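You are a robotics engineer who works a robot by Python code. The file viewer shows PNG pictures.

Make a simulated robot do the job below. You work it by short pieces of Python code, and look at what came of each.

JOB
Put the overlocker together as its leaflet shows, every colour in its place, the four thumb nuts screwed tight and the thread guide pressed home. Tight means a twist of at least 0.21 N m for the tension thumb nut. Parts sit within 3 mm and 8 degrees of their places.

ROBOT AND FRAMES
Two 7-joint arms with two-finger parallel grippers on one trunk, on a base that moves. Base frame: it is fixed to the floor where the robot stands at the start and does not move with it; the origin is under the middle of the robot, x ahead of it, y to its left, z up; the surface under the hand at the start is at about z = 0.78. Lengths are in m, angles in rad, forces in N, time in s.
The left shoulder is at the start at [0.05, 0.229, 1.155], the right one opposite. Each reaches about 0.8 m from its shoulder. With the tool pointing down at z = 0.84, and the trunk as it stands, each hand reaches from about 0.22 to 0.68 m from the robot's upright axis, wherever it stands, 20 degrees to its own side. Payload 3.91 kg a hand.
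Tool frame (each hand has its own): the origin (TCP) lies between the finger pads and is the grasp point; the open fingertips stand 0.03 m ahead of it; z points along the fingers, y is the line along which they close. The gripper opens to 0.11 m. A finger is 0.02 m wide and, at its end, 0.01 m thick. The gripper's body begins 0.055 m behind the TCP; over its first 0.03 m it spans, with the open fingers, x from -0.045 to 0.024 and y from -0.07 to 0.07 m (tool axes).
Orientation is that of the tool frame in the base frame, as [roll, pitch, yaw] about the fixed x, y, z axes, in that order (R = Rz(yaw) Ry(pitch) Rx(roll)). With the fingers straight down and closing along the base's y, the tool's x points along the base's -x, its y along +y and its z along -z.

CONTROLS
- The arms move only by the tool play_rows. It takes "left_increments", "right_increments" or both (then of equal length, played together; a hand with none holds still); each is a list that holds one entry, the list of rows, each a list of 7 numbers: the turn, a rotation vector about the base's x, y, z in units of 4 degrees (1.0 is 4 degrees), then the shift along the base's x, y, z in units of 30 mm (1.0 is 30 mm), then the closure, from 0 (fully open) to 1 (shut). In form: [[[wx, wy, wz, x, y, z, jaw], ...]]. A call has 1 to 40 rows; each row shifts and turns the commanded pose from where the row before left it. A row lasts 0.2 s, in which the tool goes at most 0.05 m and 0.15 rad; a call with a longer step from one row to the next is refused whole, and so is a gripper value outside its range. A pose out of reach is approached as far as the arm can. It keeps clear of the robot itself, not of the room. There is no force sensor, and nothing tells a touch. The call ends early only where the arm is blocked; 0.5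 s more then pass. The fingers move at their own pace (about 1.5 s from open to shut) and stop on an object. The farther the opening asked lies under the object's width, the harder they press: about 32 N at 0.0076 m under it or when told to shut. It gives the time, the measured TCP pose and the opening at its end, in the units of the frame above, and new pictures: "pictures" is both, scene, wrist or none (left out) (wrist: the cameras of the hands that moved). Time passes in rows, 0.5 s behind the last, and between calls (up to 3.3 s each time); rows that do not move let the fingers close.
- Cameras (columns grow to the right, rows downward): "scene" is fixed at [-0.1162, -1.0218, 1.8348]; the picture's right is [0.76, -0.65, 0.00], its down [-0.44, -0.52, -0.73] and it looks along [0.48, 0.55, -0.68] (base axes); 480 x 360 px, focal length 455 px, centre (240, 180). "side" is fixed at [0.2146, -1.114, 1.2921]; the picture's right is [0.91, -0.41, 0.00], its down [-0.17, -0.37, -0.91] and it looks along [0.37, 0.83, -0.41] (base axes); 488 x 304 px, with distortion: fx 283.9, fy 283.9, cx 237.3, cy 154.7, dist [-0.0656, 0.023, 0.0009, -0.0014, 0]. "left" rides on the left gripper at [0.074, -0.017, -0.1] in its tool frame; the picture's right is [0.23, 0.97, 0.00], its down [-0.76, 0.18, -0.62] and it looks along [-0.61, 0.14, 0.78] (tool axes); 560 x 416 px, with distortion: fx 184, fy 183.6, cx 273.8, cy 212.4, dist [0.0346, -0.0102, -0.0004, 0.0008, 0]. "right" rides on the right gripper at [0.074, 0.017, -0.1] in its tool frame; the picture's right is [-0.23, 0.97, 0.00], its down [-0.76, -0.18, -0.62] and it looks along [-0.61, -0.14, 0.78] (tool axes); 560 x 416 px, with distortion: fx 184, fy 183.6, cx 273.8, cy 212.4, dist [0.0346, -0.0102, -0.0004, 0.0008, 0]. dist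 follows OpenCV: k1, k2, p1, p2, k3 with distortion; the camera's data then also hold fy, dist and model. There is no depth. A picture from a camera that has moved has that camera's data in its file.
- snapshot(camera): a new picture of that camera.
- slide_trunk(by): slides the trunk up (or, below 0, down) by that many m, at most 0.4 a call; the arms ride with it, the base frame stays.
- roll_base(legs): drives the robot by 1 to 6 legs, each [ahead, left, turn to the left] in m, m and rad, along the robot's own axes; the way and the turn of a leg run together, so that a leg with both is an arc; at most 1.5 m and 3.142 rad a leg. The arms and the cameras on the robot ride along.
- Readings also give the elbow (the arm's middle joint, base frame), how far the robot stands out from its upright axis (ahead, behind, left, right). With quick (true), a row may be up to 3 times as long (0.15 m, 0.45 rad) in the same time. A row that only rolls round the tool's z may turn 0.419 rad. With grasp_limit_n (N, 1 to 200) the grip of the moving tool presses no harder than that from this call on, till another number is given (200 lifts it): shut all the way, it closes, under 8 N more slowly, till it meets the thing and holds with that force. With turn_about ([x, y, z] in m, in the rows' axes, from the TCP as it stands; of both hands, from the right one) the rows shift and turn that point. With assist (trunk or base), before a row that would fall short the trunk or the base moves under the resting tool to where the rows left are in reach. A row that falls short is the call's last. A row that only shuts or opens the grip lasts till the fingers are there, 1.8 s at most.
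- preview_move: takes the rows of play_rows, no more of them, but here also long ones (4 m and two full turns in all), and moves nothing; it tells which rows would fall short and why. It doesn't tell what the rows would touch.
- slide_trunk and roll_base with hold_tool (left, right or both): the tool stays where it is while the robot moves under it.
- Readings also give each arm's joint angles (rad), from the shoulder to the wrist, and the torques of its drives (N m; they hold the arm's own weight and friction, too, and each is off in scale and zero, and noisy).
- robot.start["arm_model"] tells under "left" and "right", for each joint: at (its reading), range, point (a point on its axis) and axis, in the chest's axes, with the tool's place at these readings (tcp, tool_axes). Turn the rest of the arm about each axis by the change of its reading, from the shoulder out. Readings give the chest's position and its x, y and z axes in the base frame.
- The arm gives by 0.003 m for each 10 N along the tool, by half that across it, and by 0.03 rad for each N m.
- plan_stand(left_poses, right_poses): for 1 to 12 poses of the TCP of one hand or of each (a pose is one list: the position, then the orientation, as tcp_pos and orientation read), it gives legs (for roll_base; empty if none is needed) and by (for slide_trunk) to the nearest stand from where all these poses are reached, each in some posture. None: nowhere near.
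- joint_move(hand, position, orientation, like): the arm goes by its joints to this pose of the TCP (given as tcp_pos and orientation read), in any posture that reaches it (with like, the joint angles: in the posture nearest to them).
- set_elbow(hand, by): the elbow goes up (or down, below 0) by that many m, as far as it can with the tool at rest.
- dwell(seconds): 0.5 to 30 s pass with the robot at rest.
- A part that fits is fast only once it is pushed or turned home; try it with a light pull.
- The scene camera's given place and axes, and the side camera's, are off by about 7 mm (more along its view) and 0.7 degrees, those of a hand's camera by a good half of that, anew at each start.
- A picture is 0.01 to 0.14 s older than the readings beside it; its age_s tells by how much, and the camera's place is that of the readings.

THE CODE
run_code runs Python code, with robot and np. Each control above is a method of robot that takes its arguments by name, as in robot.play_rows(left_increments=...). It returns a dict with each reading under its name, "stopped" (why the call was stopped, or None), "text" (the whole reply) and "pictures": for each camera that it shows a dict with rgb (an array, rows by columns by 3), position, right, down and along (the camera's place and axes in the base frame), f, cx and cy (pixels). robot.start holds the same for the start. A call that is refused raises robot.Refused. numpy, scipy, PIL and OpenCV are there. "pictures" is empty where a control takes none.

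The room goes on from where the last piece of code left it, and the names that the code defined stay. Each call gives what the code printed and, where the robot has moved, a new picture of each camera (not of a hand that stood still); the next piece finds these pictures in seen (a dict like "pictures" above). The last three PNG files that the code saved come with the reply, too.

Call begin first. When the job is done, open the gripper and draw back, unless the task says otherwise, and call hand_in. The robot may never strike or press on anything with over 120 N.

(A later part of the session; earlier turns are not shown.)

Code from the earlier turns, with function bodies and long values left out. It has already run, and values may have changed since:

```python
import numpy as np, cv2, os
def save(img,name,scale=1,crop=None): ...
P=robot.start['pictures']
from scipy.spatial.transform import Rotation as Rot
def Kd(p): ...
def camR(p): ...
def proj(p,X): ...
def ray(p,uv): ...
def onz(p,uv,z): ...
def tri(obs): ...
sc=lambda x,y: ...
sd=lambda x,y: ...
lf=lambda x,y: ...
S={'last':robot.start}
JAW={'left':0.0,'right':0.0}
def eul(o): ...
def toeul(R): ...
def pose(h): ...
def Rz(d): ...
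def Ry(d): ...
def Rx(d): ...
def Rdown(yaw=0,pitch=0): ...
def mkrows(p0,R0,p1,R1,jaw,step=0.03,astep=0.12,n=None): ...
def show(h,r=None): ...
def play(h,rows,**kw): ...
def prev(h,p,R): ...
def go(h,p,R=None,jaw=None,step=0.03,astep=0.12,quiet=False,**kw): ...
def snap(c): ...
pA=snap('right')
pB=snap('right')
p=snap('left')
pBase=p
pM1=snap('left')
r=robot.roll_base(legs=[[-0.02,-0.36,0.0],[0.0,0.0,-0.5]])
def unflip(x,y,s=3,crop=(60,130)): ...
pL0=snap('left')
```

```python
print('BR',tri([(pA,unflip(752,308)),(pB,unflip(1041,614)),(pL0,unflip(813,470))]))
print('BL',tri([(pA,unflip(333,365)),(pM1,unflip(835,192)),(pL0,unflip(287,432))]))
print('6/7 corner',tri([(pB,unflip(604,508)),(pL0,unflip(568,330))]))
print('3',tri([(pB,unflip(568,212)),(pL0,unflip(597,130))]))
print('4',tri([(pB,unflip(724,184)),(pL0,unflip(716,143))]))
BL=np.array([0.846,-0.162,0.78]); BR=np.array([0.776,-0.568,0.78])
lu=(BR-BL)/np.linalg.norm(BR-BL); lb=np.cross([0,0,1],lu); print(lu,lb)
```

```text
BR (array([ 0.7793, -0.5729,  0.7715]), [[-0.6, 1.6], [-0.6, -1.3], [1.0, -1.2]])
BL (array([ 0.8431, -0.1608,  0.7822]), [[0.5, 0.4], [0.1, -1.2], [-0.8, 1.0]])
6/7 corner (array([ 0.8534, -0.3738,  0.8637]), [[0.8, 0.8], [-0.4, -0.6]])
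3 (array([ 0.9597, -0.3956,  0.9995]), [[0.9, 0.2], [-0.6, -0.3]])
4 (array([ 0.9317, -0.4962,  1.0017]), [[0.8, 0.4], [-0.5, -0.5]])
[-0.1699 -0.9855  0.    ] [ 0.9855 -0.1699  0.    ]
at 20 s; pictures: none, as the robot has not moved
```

```python
tl=np.radians(34.4); lv=lb*np.sin(tl)+np.array([0,0,np.cos(tl)]); ln=np.cross(lu,lv); print(ln)
L0=np.array([0.845,-0.161,0.778])
def rect(p,O,ex,ey,w,h,res):
    xs=np.arange(0,w,res); ys=np.arange(0,h,res)
    X,Y=np.meshgrid(xs,ys)
    pts=np.array(O)+X.reshape(-1,1)*ex+Y.reshape(-1,1)*ey
    uv=proj(p,pts).astype(np.float32).reshape(len(ys),len(xs),2)
    return cv2.remap(p['rgb'],uv[...,0],uv[...,1],cv2.INTER_CUBIC)
CAML=np.array([0.074,-0.017,-0.1])
def leafpose(u,v,d=0.17):
    R=Rdown(-9.8,50); C=L0+u*lu+v*lv+d*ln-0.03*lv
    return C-R@CAML,R
for u,v in [(0.13,0.22),(0.22,0.22),(0.33,0.22)]:
    p,R=leafpose(u,v); print(p,prev('left',p,R))
```

```text
[-0.8131  0.1402  0.565 ]
[ 0.9157 -0.2879  1.0232] left hand would fall short: row 8 (row 8: the arm is stretched; short by 0.043 m and 0.052 rad; no clear posture reaches the last pose from here; it does with the base 0.1 m ahead and 0.0 to the left; with assist the robot looks for a place from which the rows are in reach)
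[ 0.9004 -0.3766  1.0232] left hand would fall short: row 7 (row 7: the arm is stretched; short by 0.044 m and 0.07 rad; no clear posture reaches the last pose from here; it does with the base 0.1 m ahead and 0.0 to the left; with assist the robot looks for a place from which the rows are in reach)
[ 0.8817 -0.485   1.0232] left hand would fall short: row 6, 7 (row 6: the arm is stretched; short by 0.022 m and 0.035 rad; no clear posture reaches the last pose from here; it does with the base 0.1 m ahead and 0.0 to the left; with assist the robot looks for a place from which the rows are in reach)
at 20 s; pictures: scene, side
```

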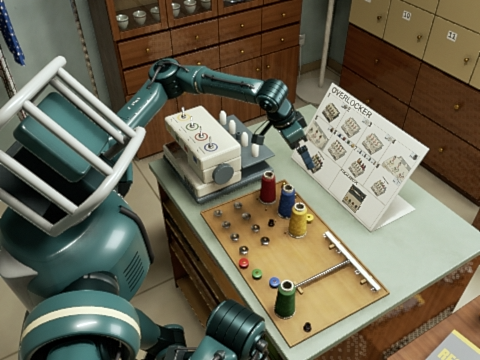

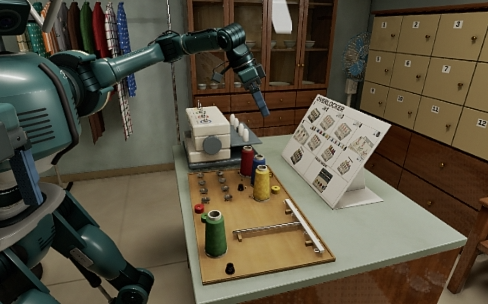

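```python
def ony(p,uv,y):
    v=ray(p,uv); o=np.array(p['position']); return o+v*(y-o[1])/v[1]
for uv in [(137,262),(100,210),(125,225)]: print(ony(P['side'],uv,-0.12),ony(P['side'],uv,0.12))
print(tri([(pBase,(222,112)),(P['right'],(350,12))]))
print(tri([(pBase,(293,127)),(P['left'],(349,20))]))
save(P['side']['rgb'],'a.png',4,(0,100,220,304))
save(seen['side']['rgb'],'b.png',4,(0,100,220,304))
```

```text
[ 0.1927 -0.12    0.3963] [0.1874 0.12   0.18  ]
[ 0.1022 -0.12    0.6863] [0.075 0.12  0.54 ]
[ 0.1763 -0.12    0.5953] [0.1671 0.12   0.4271]
(array([ 0.1924, -0.1374,  0.4312]), [[0.5, -1.3], [-0.6, 2.6]])
(array([0.1981, 0.1483, 0.4798]), [[-0.2, 0.3], [0.4, -0.5]])
at 20 s; pictures: a.png, b.png
```

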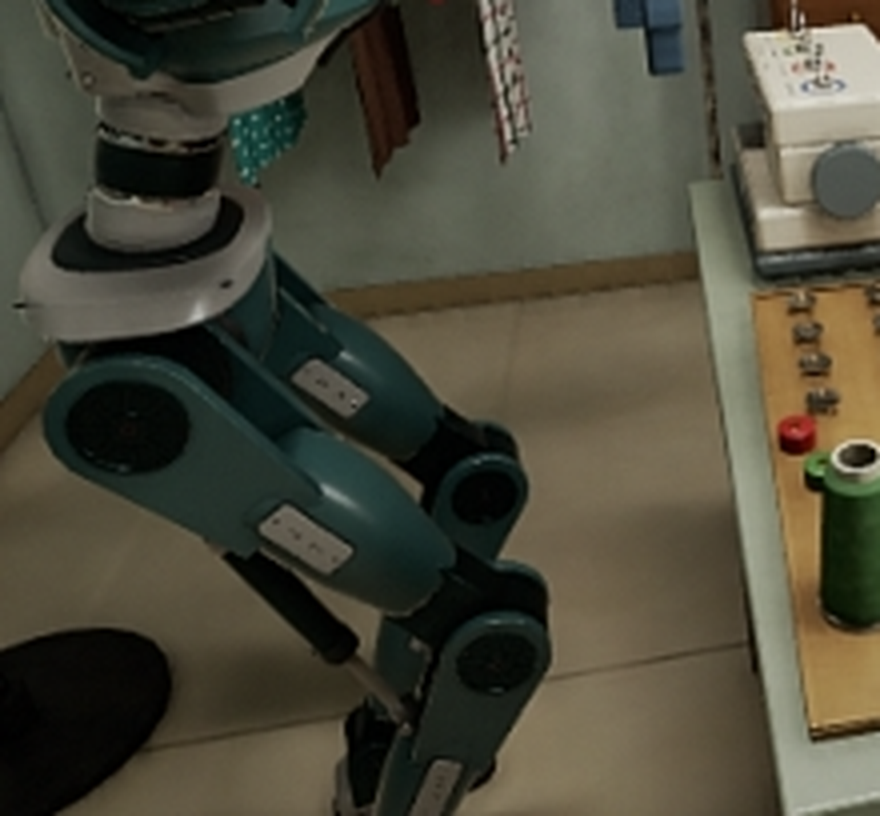

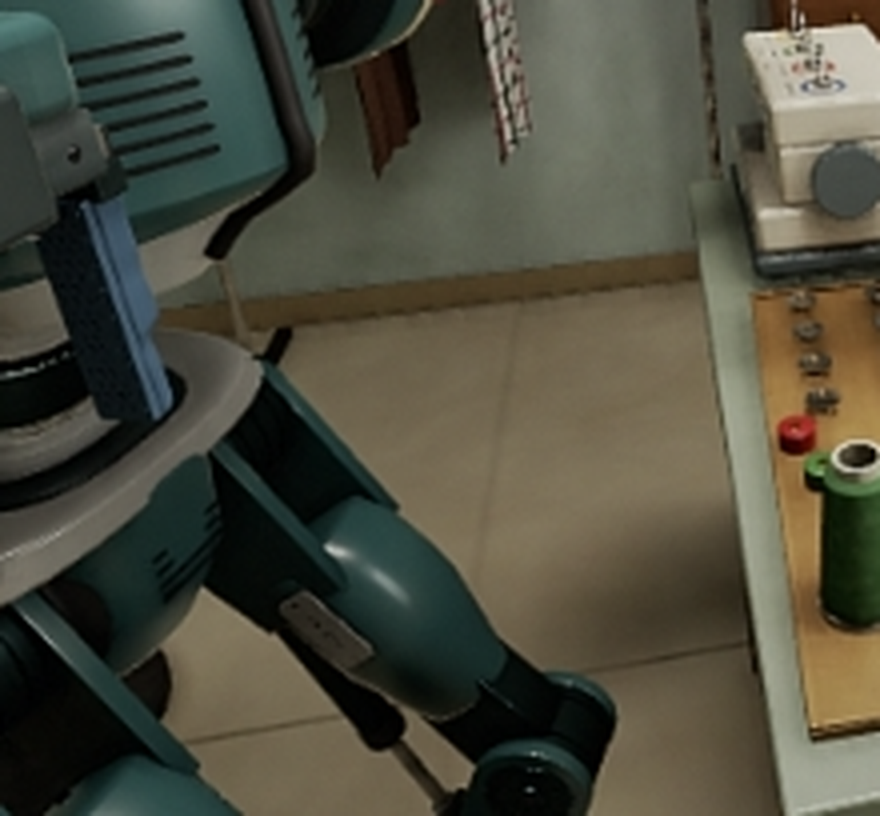

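```python
r=robot.roll_base(legs=[[0.06,0.018,0.0]]); S['last']=r; print(r['robot x, y, heading'],r['stopped'])
LP=[]
for u,v in [(0.13,0.22),(0.22,0.22),(0.33,0.22)]:
    p,R=leafpose(u,v,0.18)
    if not LP: go('left',p+0.08*ln,R)
    go('left',p,R); LP.append(snap('left'))
for i,(u0,n) in enumerate([(0.0,'a'),(0.1,'b'),(0.2,'c')]):
    save(rect(LP[i],L0+u0*lu+0.29*lv,lu,-lv,0.22,0.19,0.0002),n+'.png')
```

```text
[0.0371, -0.38, -0.501] None
left t 23.6 pos [0.8431, -0.2757, 1.0734] ori [-3.136, 0.874, 2.974] gap 0.1098 q [1.796, 1.04, -1.789, 1.307, 1.108, -0.88, 0.798] stopped None
left t 24.7 pos [0.9077, -0.285, 1.0317] ori [3.136, 0.876, 2.961] gap 0.1098 q [1.641, 0.812, -1.742, 0.852, 1.257, -0.714, 0.567] stopped None
left t 26.0 pos [0.8909, -0.3752, 1.0269] ori [-3.137, 0.871, 2.982] gap 0.1098 q [1.655, 0.642, -1.796, 0.841, 1.162, -0.771, 0.791] stopped None
left t 27.2 pos [0.8722, -0.4847, 1.0302] ori [-3.138, 0.871, 2.972] gap 0.1098 q [1.637, 0.351, -1.799, 0.62, 1.164, -0.822, 0.848] stopped None
at 27 s; pictures: scene, right, left, side, a.png, b.png, c.png
```

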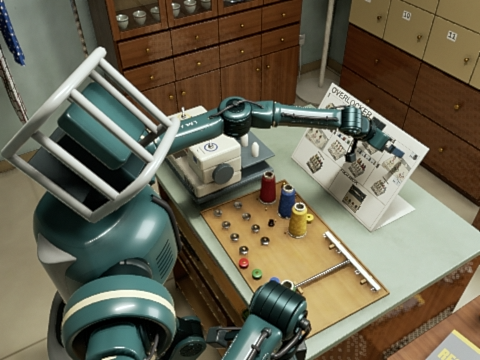

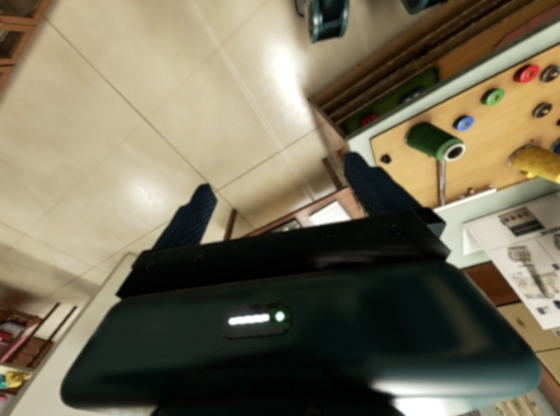

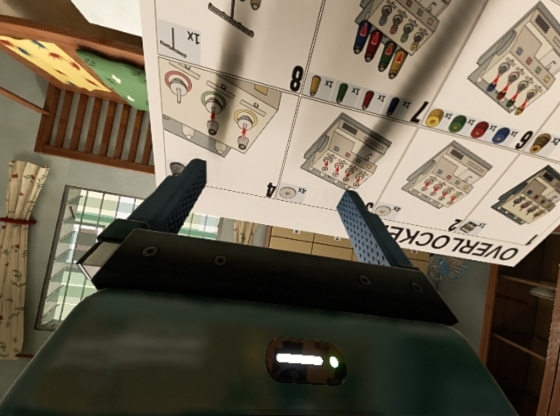

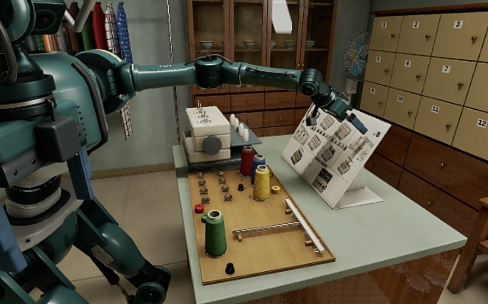

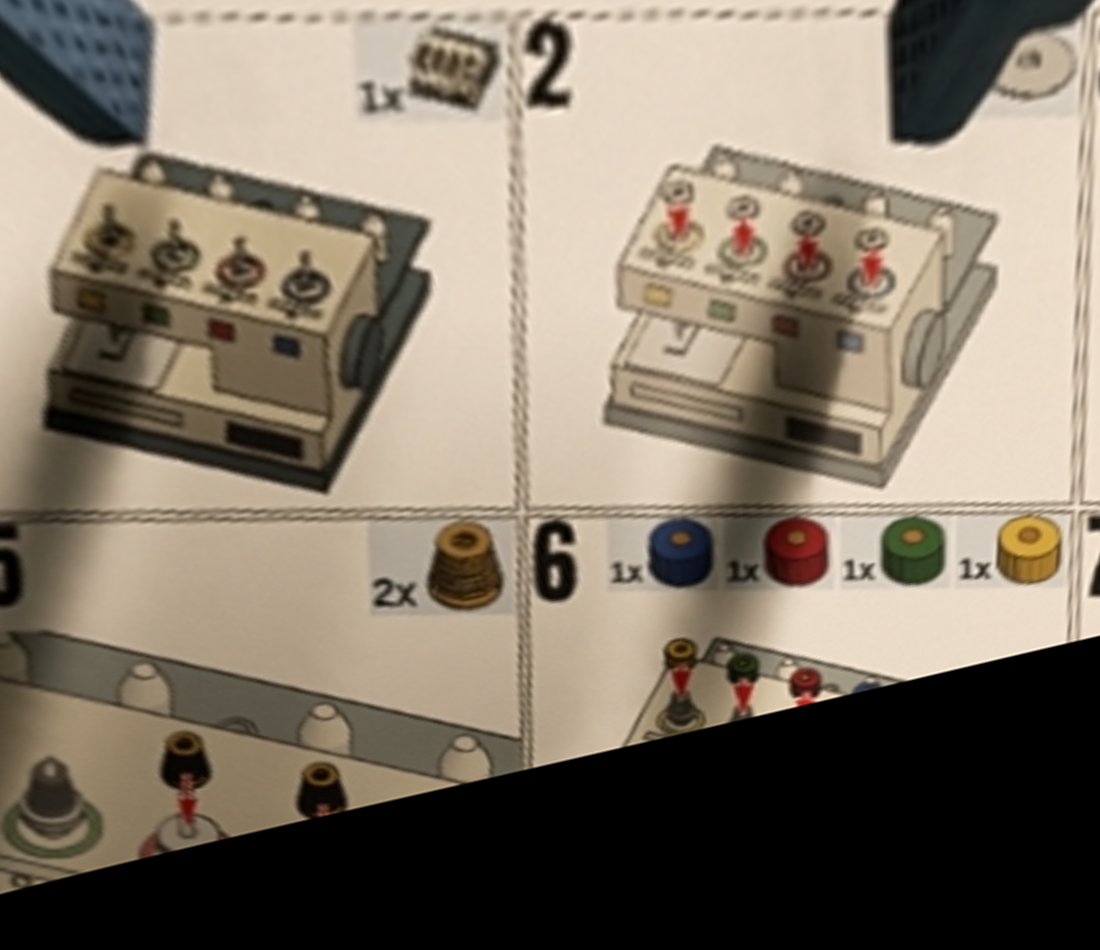

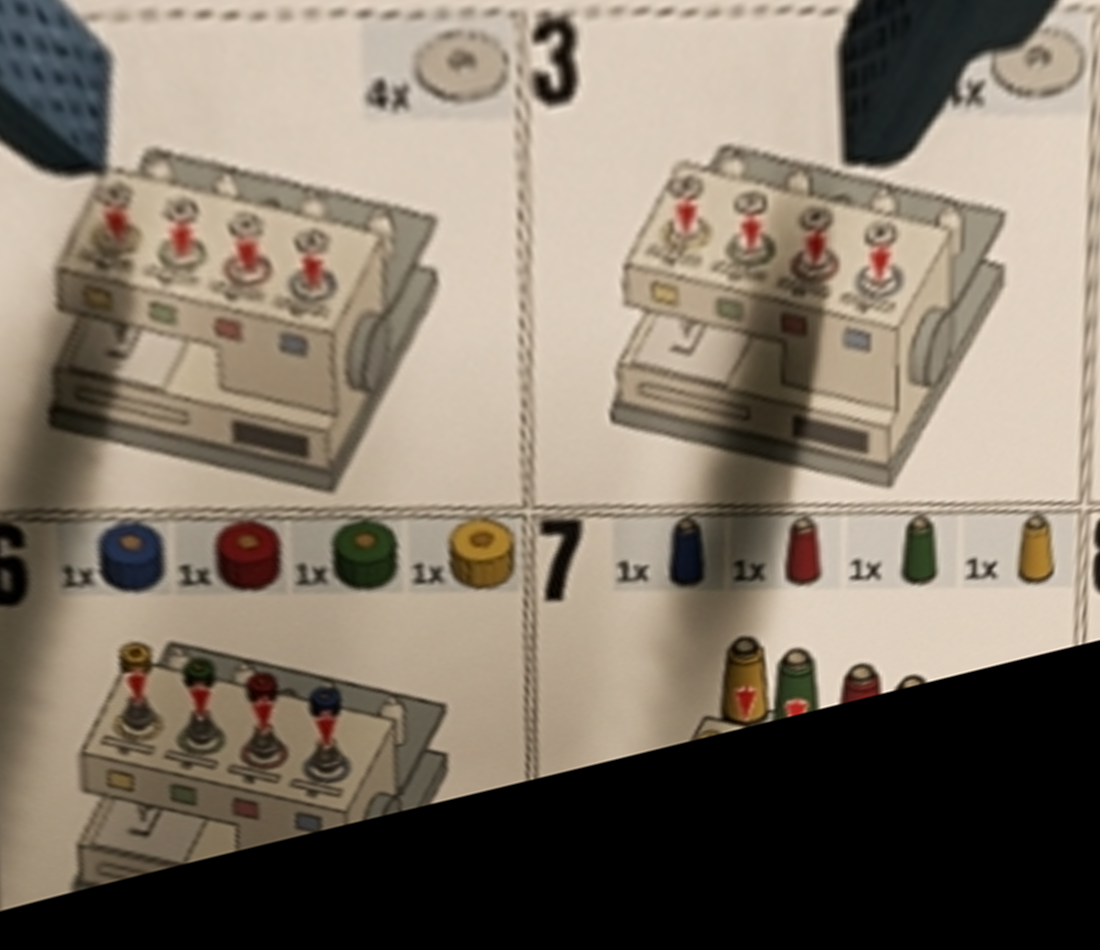

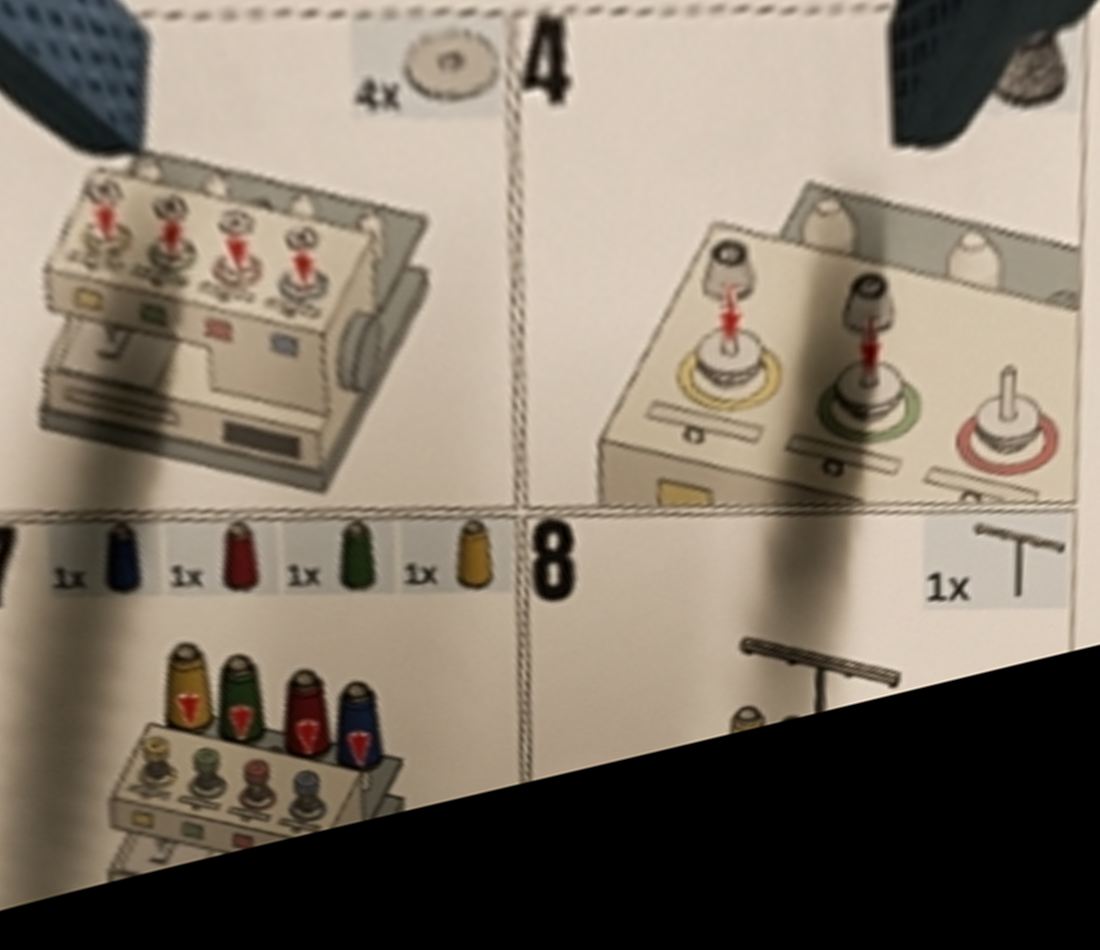

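```python
for u,v in [(0.32,0.135),(0.12,0.135)]:
    p,R=leafpose(u,v,0.185); go('left',p,R); LP.append(snap('left'))
p,R=leafpose(0.30,0.12,0.19); R2=Rdown(-9.8,30); C=p+R@CAML; p2=C-R2@CAML
print(p2,(p2+R2@np.array([0,0,0.03])-L0)@ln)
go('left',p2,R2); LP.append(snap('left'))
save(rect(LP[3],L0+0.2*lu+0.20*lv,lu,-lv,0.22,0.13,0.0002),'a.png')
save(rect(LP[4],L0+0.0*lu+0.20*lv,lu,-lv,0.22,0.13,0.0002),'b.png')
save(rect(LP[5],L0+0.05*lu+0.11*lv,lu,-lv,0.33,0.11,0.00025),'c.png')
```

```text
left t 28.2 pos [0.8265, -0.4645, 0.9609] ori [3.135, 0.877, 2.965] gap 0.1098 q [1.637, 0.539, -1.948, 1.059, 0.93, -0.824, 1.258] stopped None
left t 30.0 pos [0.8589, -0.2695, 0.9608] ori [-3.142, 0.865, 2.966] gap 0.1098 q [1.676, 0.969, -1.998, 1.187, 1.054, -0.6, 0.955] stopped None
[ 0.805  -0.4413  0.91  ] 0.04078312413519913
left t 31.8 pos [0.8018, -0.439, 0.9088] ori [3.139, 0.526, 2.975] gap 0.1098 q [1.569, 0.513, -1.918, 0.902, 1.374, -0.925, 0.885] stopped None
at 32 s; pictures: scene, left, side, a.png, b.png, c.png
```

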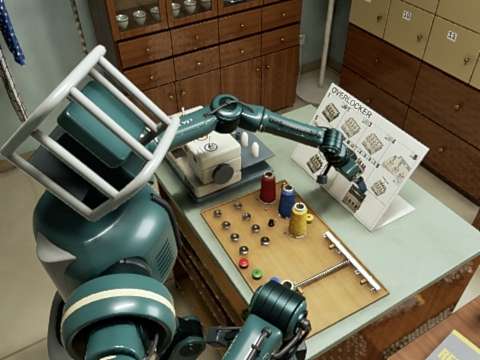

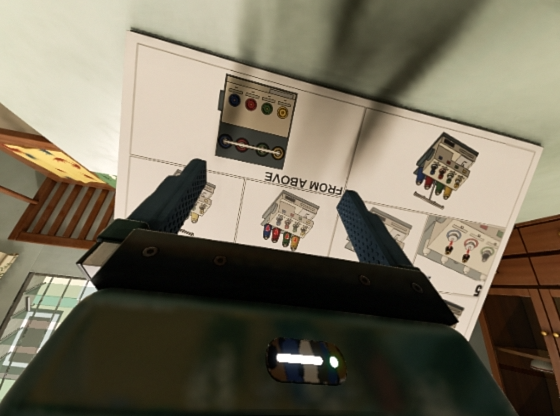

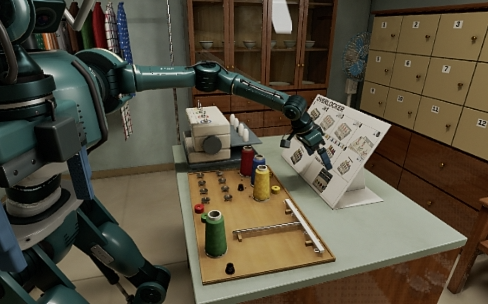

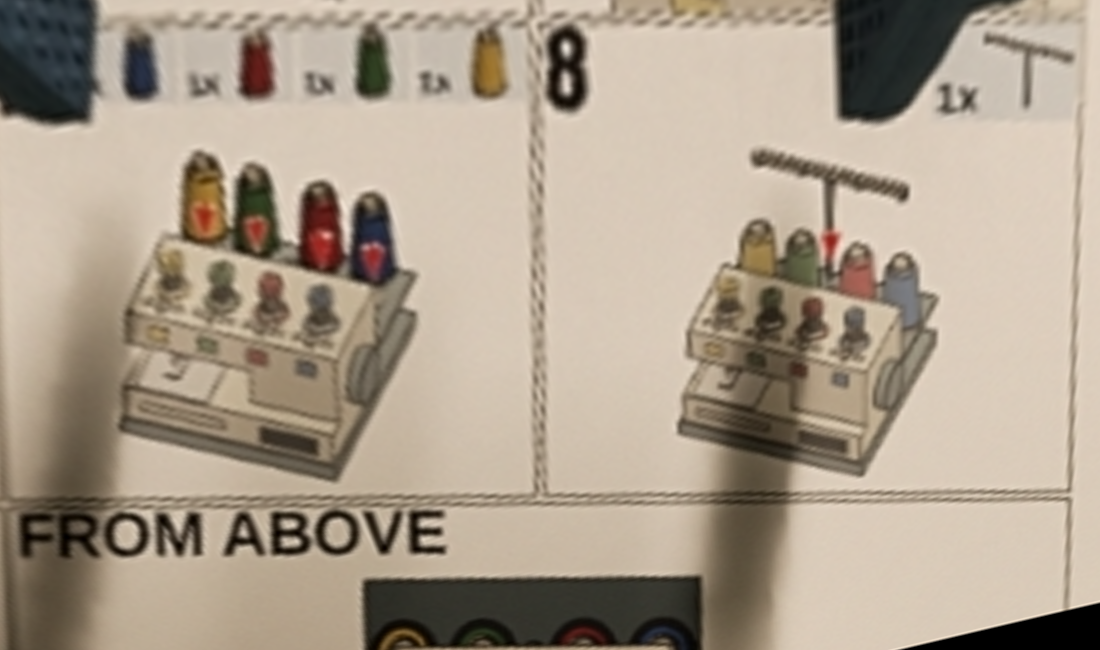

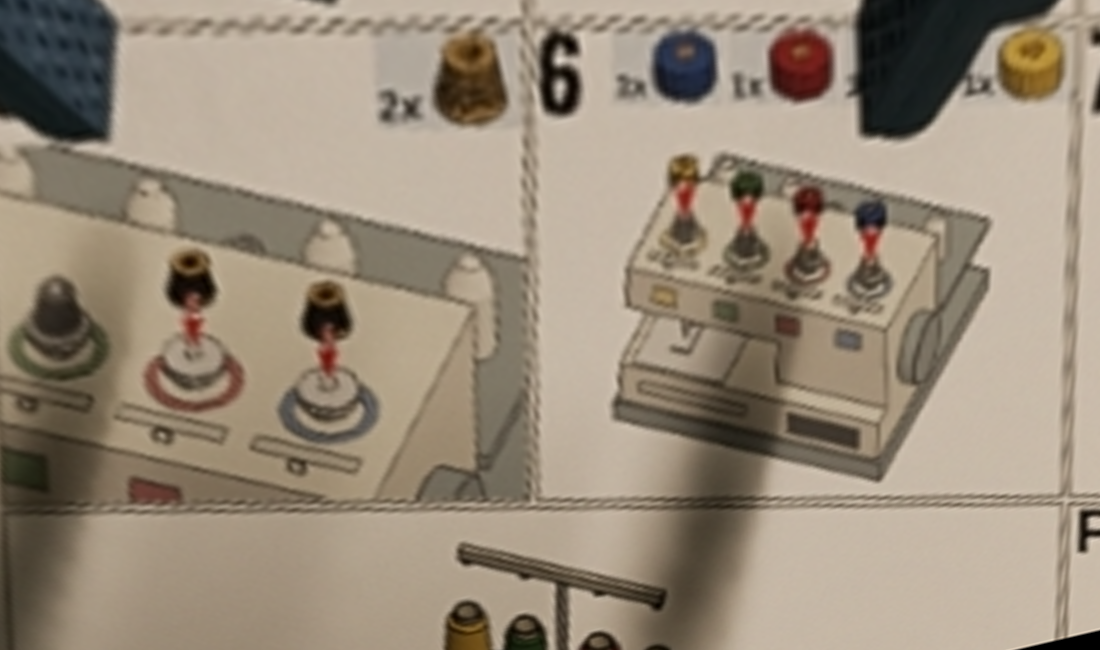

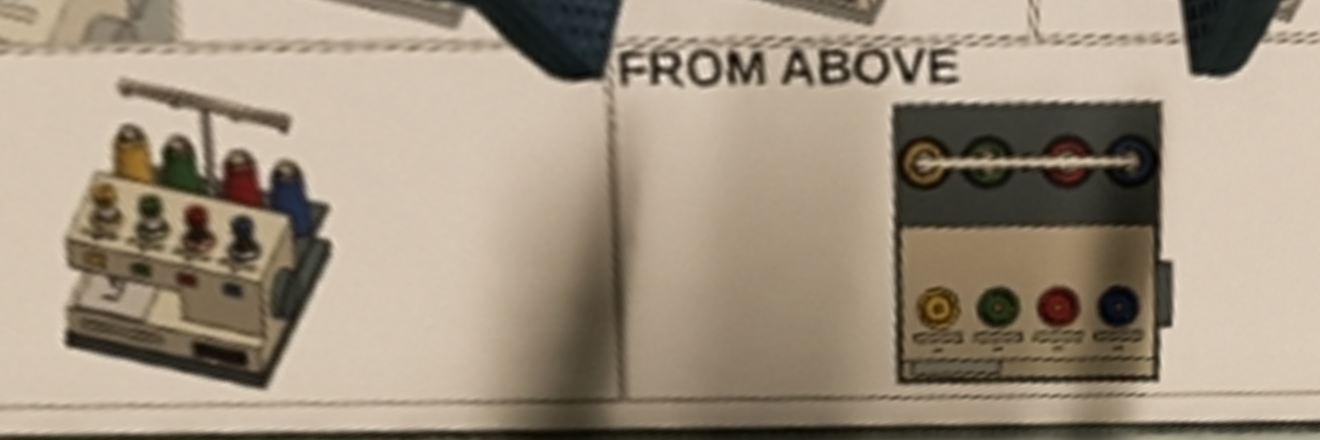

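```python
go('left',[0.76,-0.44,1.03],Rdown(-10,25))
go('left',[0.60,-0.42,1.05],Rdown(-10,0))
r=robot.roll_base(legs=[[-0.06,-0.018,0.0]]); S['last']=r; print(r['robot x, y, heading'],r['stopped'])
AM=robot.start['arm_model']
def fk(h,q=None,r=None):
    r=r or S['last']; m=AM[h]
    if q is None: q=r[h+'_joint angles']
    T=np.eye(4); pts=[]
    for i in range(7):
        a=np.array(m['axis'][i]); a=a/np.linalg.norm(a); c=np.array(m['point'][i])
        pts.append((T@np.r_[c,1])[:3])
        Ri=Rot.from_rotvec(a*(q[i]-m['at'][i])).as_matrix(); Ti=np.eye(4); Ti[:3,:3]=Ri; Ti[:3,3]=c-Ri@c
        T=T@Ti
    pts.append((T@np.r_[m['tcp'],1])[:3])
    C=np.array(r['chest axes']).T; c0=np.array(r['chest position'])
    return np.array(pts)@C.T+c0, C@T[:3,:3]@np.array(m['tool_axes']).T
print(fk('left'),pose('left'))
def shot(h='left'):
    r=robot.snapshot(camera=h); p=dict(r['pictures'][h]); 
    rr=r if h+'_tcp_pos' in r else S['last']
    p['tp']=np.array(rr[h+'_tcp_pos'],float); p['tR']=eul(rr[h+'_orientation']); p['hand']=h; p['gap']=rr[h+'_finger_gap']; p['hasr']=h+'_tcp_pos' in r
    return p
go('left',[0.50,-0.32,0.95],Rdown(-10,0))
p=shot(); print(p['hasr'],p['tp'],p['tR'].T@(p['position']-p['tp']),p['tR'].T@camR(p))
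CAL=[p]
save(p['rgb'][::-1,::-1],'a.png',3,(60,130,500,416))
```

```text
left t 33.2 pos [0.7624, -0.4402, 1.0323] ori [3.139, 0.435, 2.964] gap 0.1098 q [1.824, 0.593, -1.878, 1.105, 1.503, -1.229, 0.864] stopped None
left t 34.7 pos [0.5977, -0.4212, 1.0492] ori [-3.139, 0.01, 2.961] gap 0.1098 q [1.92, 0.745, -1.81, 1.539, 1.819, -1.574, 1.089] stopped None
[-0.0228, -0.3653, -0.498] None
(array([[ 0.1016, -0.2457,  1.1529],
       [ 0.1324, -0.1892,  1.1529],
       [ 0.2191, -0.1647,  1.1762],
       [ 0.4267, -0.1269,  1.2306],
       [ 0.4746, -0.2123,  1.2366],
       [ 0.5373, -0.4064,  1.2389],
       [ 0.5375, -0.4067,  1.1839],
       [ 0.538 , -0.4074,  1.0489]]), array([[-0.9848,  0.1737,  0.0038],
       [ 0.1736,  0.9848, -0.0048],
       [-0.0045, -0.0041, -1.    ]])) (array([ 0.5372, -0.4069,  1.0501]), array([[-0.9846,  0.1747,  0.0033],
       [ 0.1747,  0.9846, -0.0042],
       [-0.004 , -0.0036, -1.    ]]))
left t 37.5 pos [0.5012, -0.3187, 0.9482] ori [-3.141, 0.0, 2.966] gap 0.1098 q [1.792, 1.059, -1.902, 1.881, 1.634, -1.408, 1.122] stopped None
False [ 0.5012 -0.3187  0.9482] [ 0.0734 -0.0179 -0.1005] [[ 0.2268 -0.7633 -0.6049]
 [ 0.9739  0.1774  0.1413]
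 [-0.0006 -0.6212  0.7837]]
at 38 s; pictures: scene, right, left, side, a.png
```

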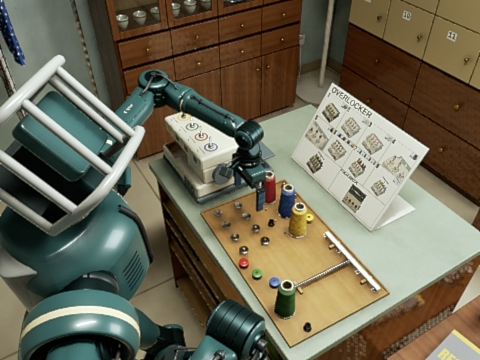

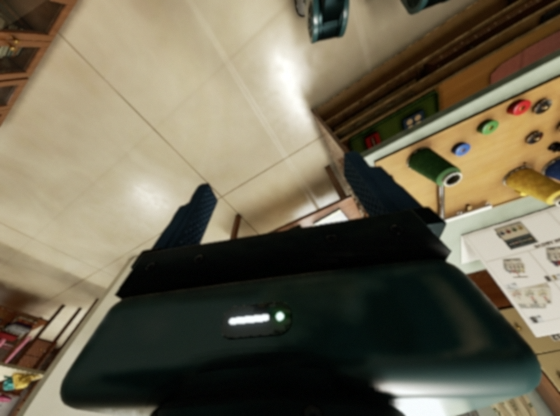

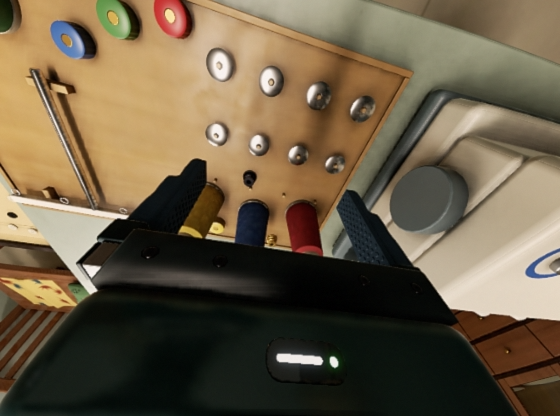

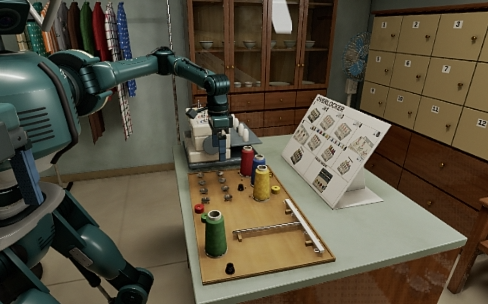

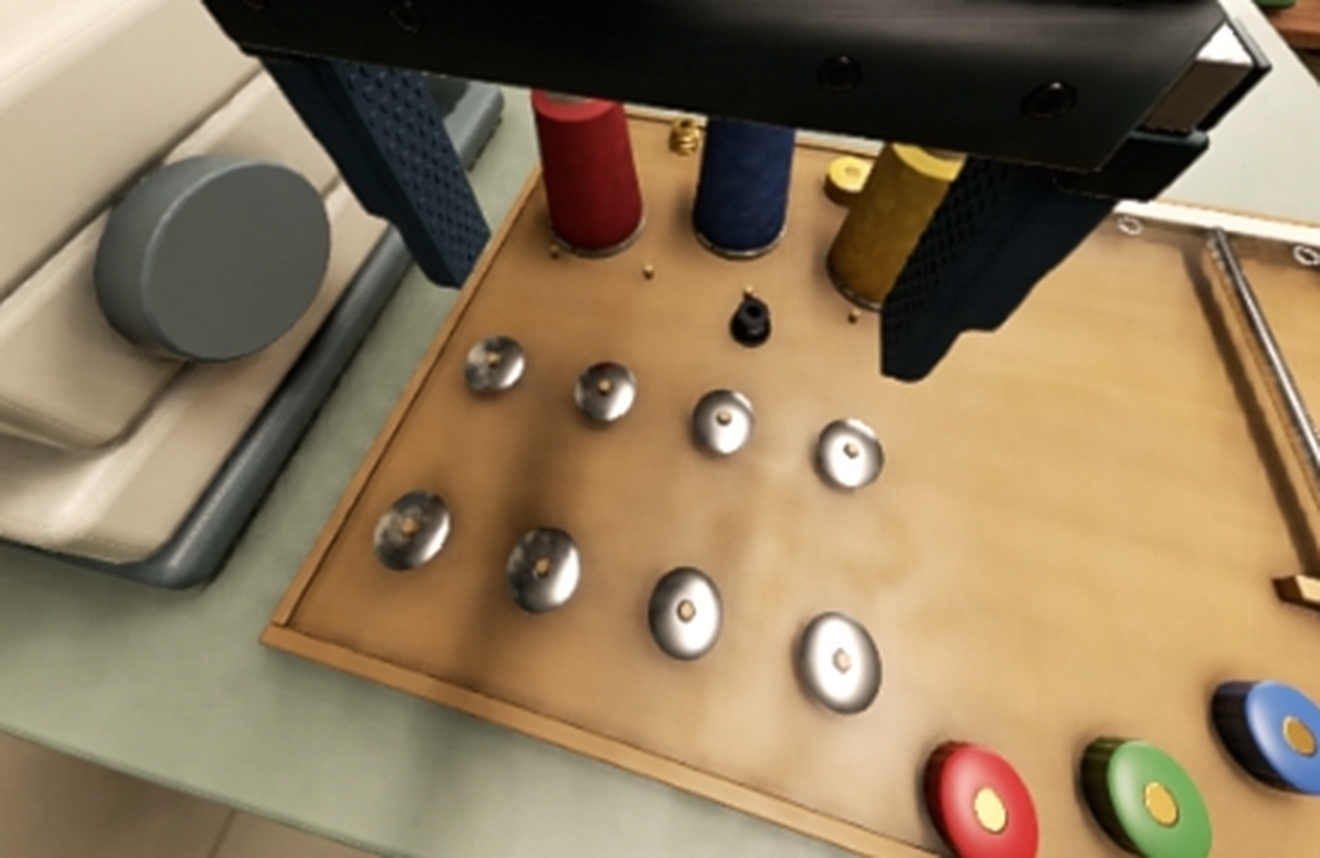

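```python
r=robot.play_rows(left_increments=[[[0,0,0,0,0,0,0]]],right_increments=[[[0,0,0,0,0,0,0]]],pictures='wrist'); S['last']=r
HE0={}
for h in ('left','right'):
    p=r['pictures'][h]; tp,tR=pose(h); print(h,tR.T@(p['position']-tp),tR.T@camR(p))
def nomHE(h):
    s=1 if h=='left' else -1
    return np.array([0.074,-0.017*s,-0.1])
print(r['text'])
```

```text
left [ 0.0733 -0.0179 -0.1005] [[ 0.227  -0.7638 -0.6043]
 [ 0.9739  0.1774  0.1417]
 [-0.0011 -0.6207  0.7841]]
right [ 0.0775  0.0172 -0.0996] [[-0.2253 -0.7611 -0.6082]
 [ 0.9743 -0.1761 -0.1405]
 [-0.0002 -0.6242  0.7812]]
time: 37.8
left_tcp_pos: [0.5012, -0.3186, 0.9482]
left_orientation: [-3.141, 0.0, 2.966]
left_finger_gap: 0.1098
left_joint angles: [1.792, 1.059, -1.902, 1.88, 1.635, -1.408, 1.122]
left_joint torques: [9.24, -2.26, 6.78, 0.95, 0.09, 0.19, 0.1]
left_elbow: [0.4029, -0.0401, 1.1877]
right_tcp_pos: [0.0691, -0.7899, 1.1192]
right_orientation: [3.136, -0.001, 2.639]
right_finger_gap: 0.1099
right_joint angles: [0.122, 1.862, 0.347, 2.265, 2.107, -1.721, 0.773]
right_joint torques: [5.07, 10.06, 5.34, -3.16, -0.1, -0.17, 0.07]
right_elbow: [-0.2226, -0.8543, 1.2542]
left joints allow a turn about the tool's z of: [4.014, -1.745]
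right joints allow a turn about the tool's z of: [2.618, -3.84]
trunk travel left (down, up): [-0.373, 0.13]
robot x, y, heading: [-0.0231, -0.3652, -0.498]
stands out: [0.485, 0.295, 0.558, 0.595]
chest position: [-0.0215, -0.3657, 1.1564]
chest axes: [[0.8777, -0.4793, 0.0], [0.4793, 0.8777, 0.0], [0.0, 0.0, 1.0]]
at 38 s; pictures: scene, side
```

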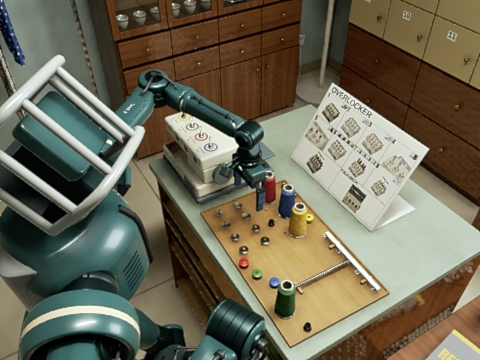

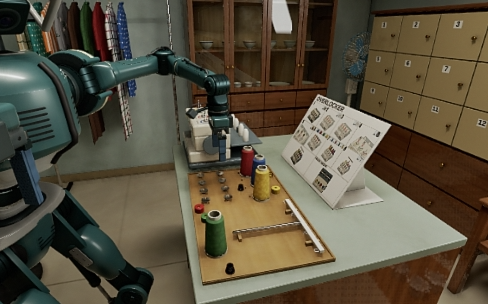

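```python
def zr(h,n=1,jaw=None): return [[0,0,0,0,0,0,float(JAW[h] if jaw is None else jaw)] for _ in range(n)]
def pack(r,h):
    p=dict(r['pictures'][h]); p['tp']=np.array(r[h+'_tcp_pos'],float); p['tR']=eul(r[h+'_orientation']); p['hand']=h; p['gap']=r[h+'_finger_gap']
    pts,Rf=fk(h,r=r); p['fp']=pts[-1]; p['fR']=Rf; p['q']=r[h+'_joint angles']; p['time']=r['time']
    return p
def goshot(h,p=None,R=None,jaw=None,step=0.03,astep=0.12,settle=2,**kw):
    p0,R0=pose(h)
    if p is None: p=p0
    if R is None: R=R0
    j=JAW[h] if jaw is None else jaw
    rows=mkrows(p0,R0,p,R,j,step,astep)+zr(h,settle,j)
    r=play(h,rows,pictures='wrist',**kw); return pack(r,h)
CAL=[]
views=[([0.50,-0.33,0.95],-10,0),([0.48,-0.40,0.95],-10,0),([0.46,-0.38,0.95],25,0),([0.46,-0.36,0.96],60,0),([0.46,-0.38,0.97],85,-10),
([0.46,-0.40,0.97],30,-20),([0.46,-0.40,0.97],-30,-20),([0.47,-0.40,0.97],-60,0),([0.47,-0.40,0.97],-100,0),([0.47,-0.42,0.98],-130,0),([0.47,-0.42,1.0],-70,15),([0.47,-0.42,1.03],-20,20)]
for p,y,pt in views:
    c=goshot('left',p,Rdown(y,pt),astep=0.14); CAL.append(c)
    print(np.round(1e3*(c['tp']-p),1),np.round(1e3*(c['fp']-c['tp']),1),np.round(1e3*c['tR'].T@(c['position']-c['tp']),1),
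      np.round(1e3*Rot.from_matrix(c['tR']@Rdown(y,pt).T).as_rotvec(),1),np.round(1e3*Rot.from_matrix(c['fR']@c['tR'].T).as_rotvec(),1),np.round(1e3*Rot.from_matrix(c['tR'].T@camR(c)).as_rotvec(),1),S['last']['stopped'])
def mosaic(ims,name,cols=3,scale=1):
    h,w=ims[0].shape[:2]; rows=(len(ims)+cols-1)//cols
    M=np.zeros((rows*h,cols*w,3),np.uint8)
    for i,im in enumerate(ims): M[(i//cols)*h:(i//cols)*h+im.shape[0],(i%cols)*w:(i%cols)*w+im.shape[1]]=im
    save(M,name,scale)
mosaic([c['rgb'][:280] for c in CAL],'a.png',3)
```

```text
[ 0.6 -1.1  0.6] [-1.1  0.8  0. ] [ 73.7 -17.2 -99.4] [-0.2  2.1 -1.1] [2.4 1.9 0.2] [-568.  -447.8 1289.1] None
[-0.5  0.9  0.5] [-0.8 -0.7 -1.1] [  73.3  -18.9 -100.3] [ 1.6 -0.3  0.9] [ 1.6  3.7 -2.5] [-564.  -449.6 1289.1] None
[-1.7 -2.1 -0.8] [-0.  -0.9 -0.6] [  73.8  -17.4 -100. ] [-1.4 -0.7  2.3] [-1.   1.  -0.8] [-567.3 -449.2 1289.8] None
[1.8 0.3 0.6] [-1.8  0.   0. ] [  75.4  -16.3 -100.3] [-0.1  1.9 -0.6] [1.2 0.6 1. ] [-566.9 -449.3 1286.7] None
[ 0.1 -0.9 -0.1] [-0.4  0.5  0.2] [ 73.1 -16.6 -99.6] [-0.8 -3.5 -0.3] [ 1.9 -1.9  2. ] [-568.2 -452.5 1284.7] None
[-0.4  1.2  0. ] [-0.3  0.8  0.1] [ 75.1 -17.3 -99.3] [ 0.8  1.6 -3.6] [-0.7 -1.4  4.7] [-567.1 -452.9 1284.6] None
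[-0.8 -1.4  0.3] [ 0.7 -0.4 -1. ] [ 72.1 -16.2 -99.3] [ 0.4 -0.3 -0.2] [-1.3 -0.1  2.2] [-567.  -452.5 1285.6] None
[1.8 1.3 0.2] [-0.8 -1.1  0.9] [  73.8  -18.7 -100.1] [-1.3 -3.7  4.6] [ 1.7 -0.  -0.8] [-566.  -449.4 1289.1] None
[-0.5  0.3 -0.3] [-0.6  0.3 -1.2] [ 73.1 -17.  -98.8] [-4.5  3.4 -3.3] [0.3 1.1 3.1] [-565.9 -451.6 1283.8] None
[-0.2  0.8  0.2] [ 0.4 -1.1 -2.3] [ 73.1 -17.2 -99. ] [4.5 2.2 2.3] [-0.3 -1.  -0. ] [-569.8 -448.3 1289.7] None
[-0.1 -1.6  0.9] [-0.6  0.6 -0.6] [  73.6  -17.3 -100.2] [ 6.3 -0.4 -1.2] [-0.1 -0.9  0. ] [-568.6 -448.8 1288. ] None
[-0.7 -0.9 -0.2] [ 0.2 -0.3  0.7] [ 73.9 -16.8 -99. ] [ 1.5 -5.8  4.7] [-0.2 -2.2 -0.1] [-569.3 -450.7 1288. ] None
at 57 s; pictures: scene, left, side, a.png
```

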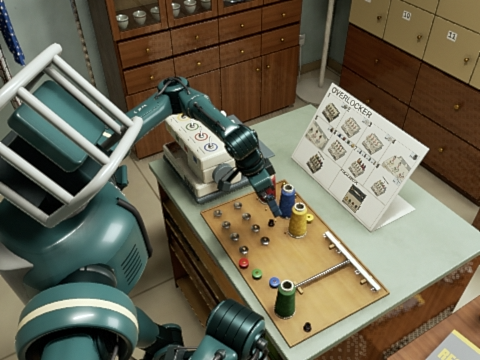

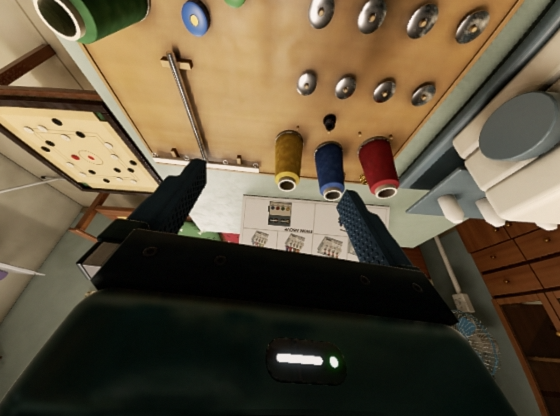

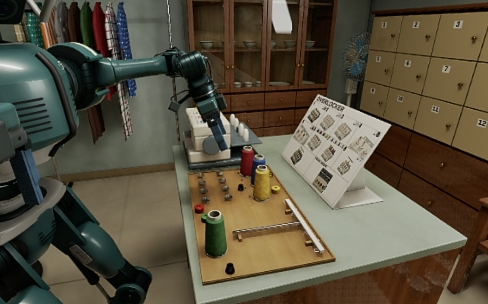

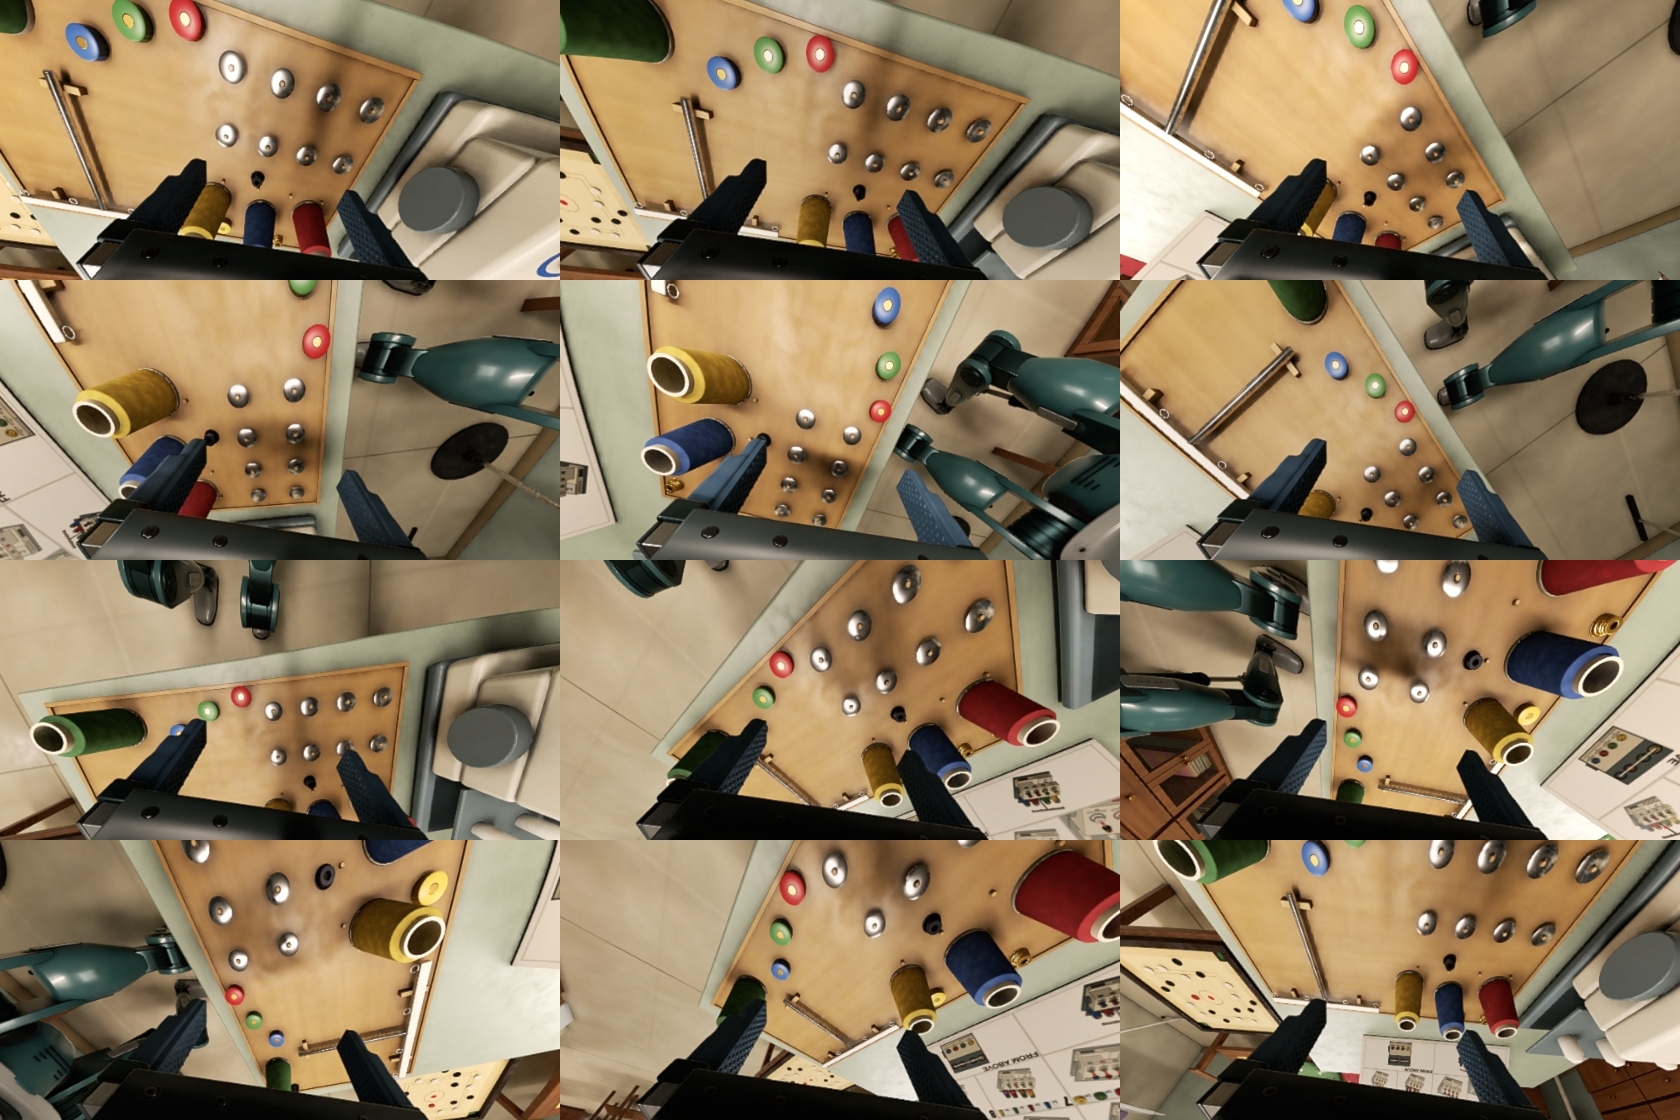

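```python
HEt0=np.array([0.074,-0.017,-0.1])
HER0=Rot.from_matrix([c['tR'].T@camR(c) for c in CAL]).mean().as_matrix()
HEt0=np.mean([c['tR'].T@(c['position']-c['tp']) for c in CAL],0); print(HEt0,HER0)
def lookat(al):
    al=np.array(al)/np.linalg.norm(al); rt=np.array([al[1],-al[0],0]); rt/=np.linalg.norm(rt); return np.stack([rt,np.cross(al,rt),al],1)
HEN={'left':(np.array([0.074,-0.017,-0.1]),np.array([[0.227,-0.7621,-0.6064],[0.9739,0.1776,0.1413],[0,-0.6226,0.7825]])),
     'right':(np.array([0.074,0.017,-0.1]),np.array([[-0.227,-0.7621,-0.6064],[0.9739,-0.1776,-0.1413],[0,-0.6226,0.7825]]))}
for h in HEN: HEN[h]=(HEN[h][0],Rot.from_matrix(HEN[h][1]).as_matrix())
HE={h:HEN[h] for h in HEN}
def fuse(c):
    t0,R0=HEN[c['hand']]
    if 'cpos0' not in c: c['cpos0']=np.array(c['position']); c['cR0']=camR(c)
    Rc=c['cR0']@R0.T; pc=c['cpos0']-Rc@t0
    c['R']=Rot.from_matrix([c['tR'],Rc,c['fR']]).mean(weights=[1,1,0.6]).as_matrix()
    c['p']=(c['tp']+pc+0.6*c['fp'])/2.6
    return setcam(c)
def setcam(c,p=None,R=None,he=None):
    t,Rh=he or HE[c['hand']]
    p=c['p'] if p is None else p; R=c['R'] if R is None else R
    c['position']=p+R@t; M=R@Rh; c['right'],c['down'],c['along']=M[:,0],M[:,1],M[:,2]
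    return c
for c in CAL: fuse(c)
man={'nr':{0:(187,19),3:(317,62),8:(226,146),1:(260,53)},'ng':{0:(131,19),1:(209,54),8:(233,178),4:(329,85)},'nb':{0:(82,42),1:(162,72),8:(244,204),4:(326,25)},
'cy':{3:(96,139),4:(109,91),8:(398,191),11:(288,184)},'cb':{4:(99,178),8:(483,116),11:(332,193)},'cr':{7:(482,172),11:(386,190)}}
for i,(a,b) in enumerate(zip([(231,68),(282,85),(328,98),(372,112),(227,136),(268,147),(307,157),(342,165)],[(294,110),(296,154),(296,187),(297,213),(238,117),(246,158),(253,191),(258,216)])):
    man['d%d'%i]={0:a,3:b}
F={}
for k,v in man.items():
    F[k],e=tri([(CAL[i],uv) for i,uv in v.items()]); print(k,F[k],e)
def patch(c,X,half=0.02,res=0.0004):
    return rect(c,np.array(X)+np.array([half,half,0]),np.array([0,-1.,0]),np.array([-1.,0,0]),2*half+res/2,2*half+res/2,res)
mosaic([patch(c,F[k]) for k in ['nr','ng','nb','cy','cb','cr','d0','d1','d4','d7'] for c in CAL],'a.png',12)
```

```text
[ 0.0737 -0.0172 -0.0996] [[ 0.2273 -0.7616 -0.6069]
 [ 0.9738  0.1778  0.1416]
 [ 0.     -0.6232  0.7821]]
nr [ 0.3961 -0.4196  0.796 ] [[-1.3, -0.7], [-3.2, 1.5], [-2.5, -1.3], [-1.1, 0.3]]
ng [ 0.3996 -0.4743  0.7926] [[-1.0, 0.5], [-2.2, -0.2], [-2.9, -0.6], [-3.9, 1.3]]
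nb [ 0.418  -0.527   0.7951] [[0.5, -0.8], [-2.0, 0.2], [-1.3, 0.2], [-2.9, 1.7]]
cy [ 0.607  -0.4281  0.8889] [[-2.2, 0.2], [-3.0, 4.7], [-2.8, -0.9], [-2.0, -0.7]]
cb [ 0.6373 -0.3502  0.8905] [[-4.2, 1.6], [-7.4, -1.8], [-1.0, 0.9]]
cr [ 0.645  -0.2571  0.8818] [[-1.5, -2.1], [-0.4, 1.5]]
d0 [ 0.4286 -0.3813  0.7928] [[-0.5, -2.2], [-1.3, 0.8]]
d1 [ 0.4394 -0.3249  0.7945] [[-0.3, -3.1], [-1.8, 1.0]]
d2 [ 0.4505 -0.269   0.7922] [[0.0, -1.8], [-0.9, 0.5]]
d3 [ 0.4622 -0.2104  0.7891] [[0.1, -2.6], [-1.3, 0.8]]
d4 [ 0.5011 -0.3941  0.789 ] [[-0.3, -1.3], [-1.0, 0.7]]
d5 [ 0.5131 -0.3383  0.7872] [[-0.2, -1.4], [-1.0, 0.7]]
d6 [ 0.5231 -0.2816  0.7909] [[-0.2, -1.5], [-0.9, 0.7]]
d7 [ 0.5324 -0.2287  0.7934] [[-0.1, -0.9], [-0.6, 0.5]]
at 57 s; pictures: a.png
```

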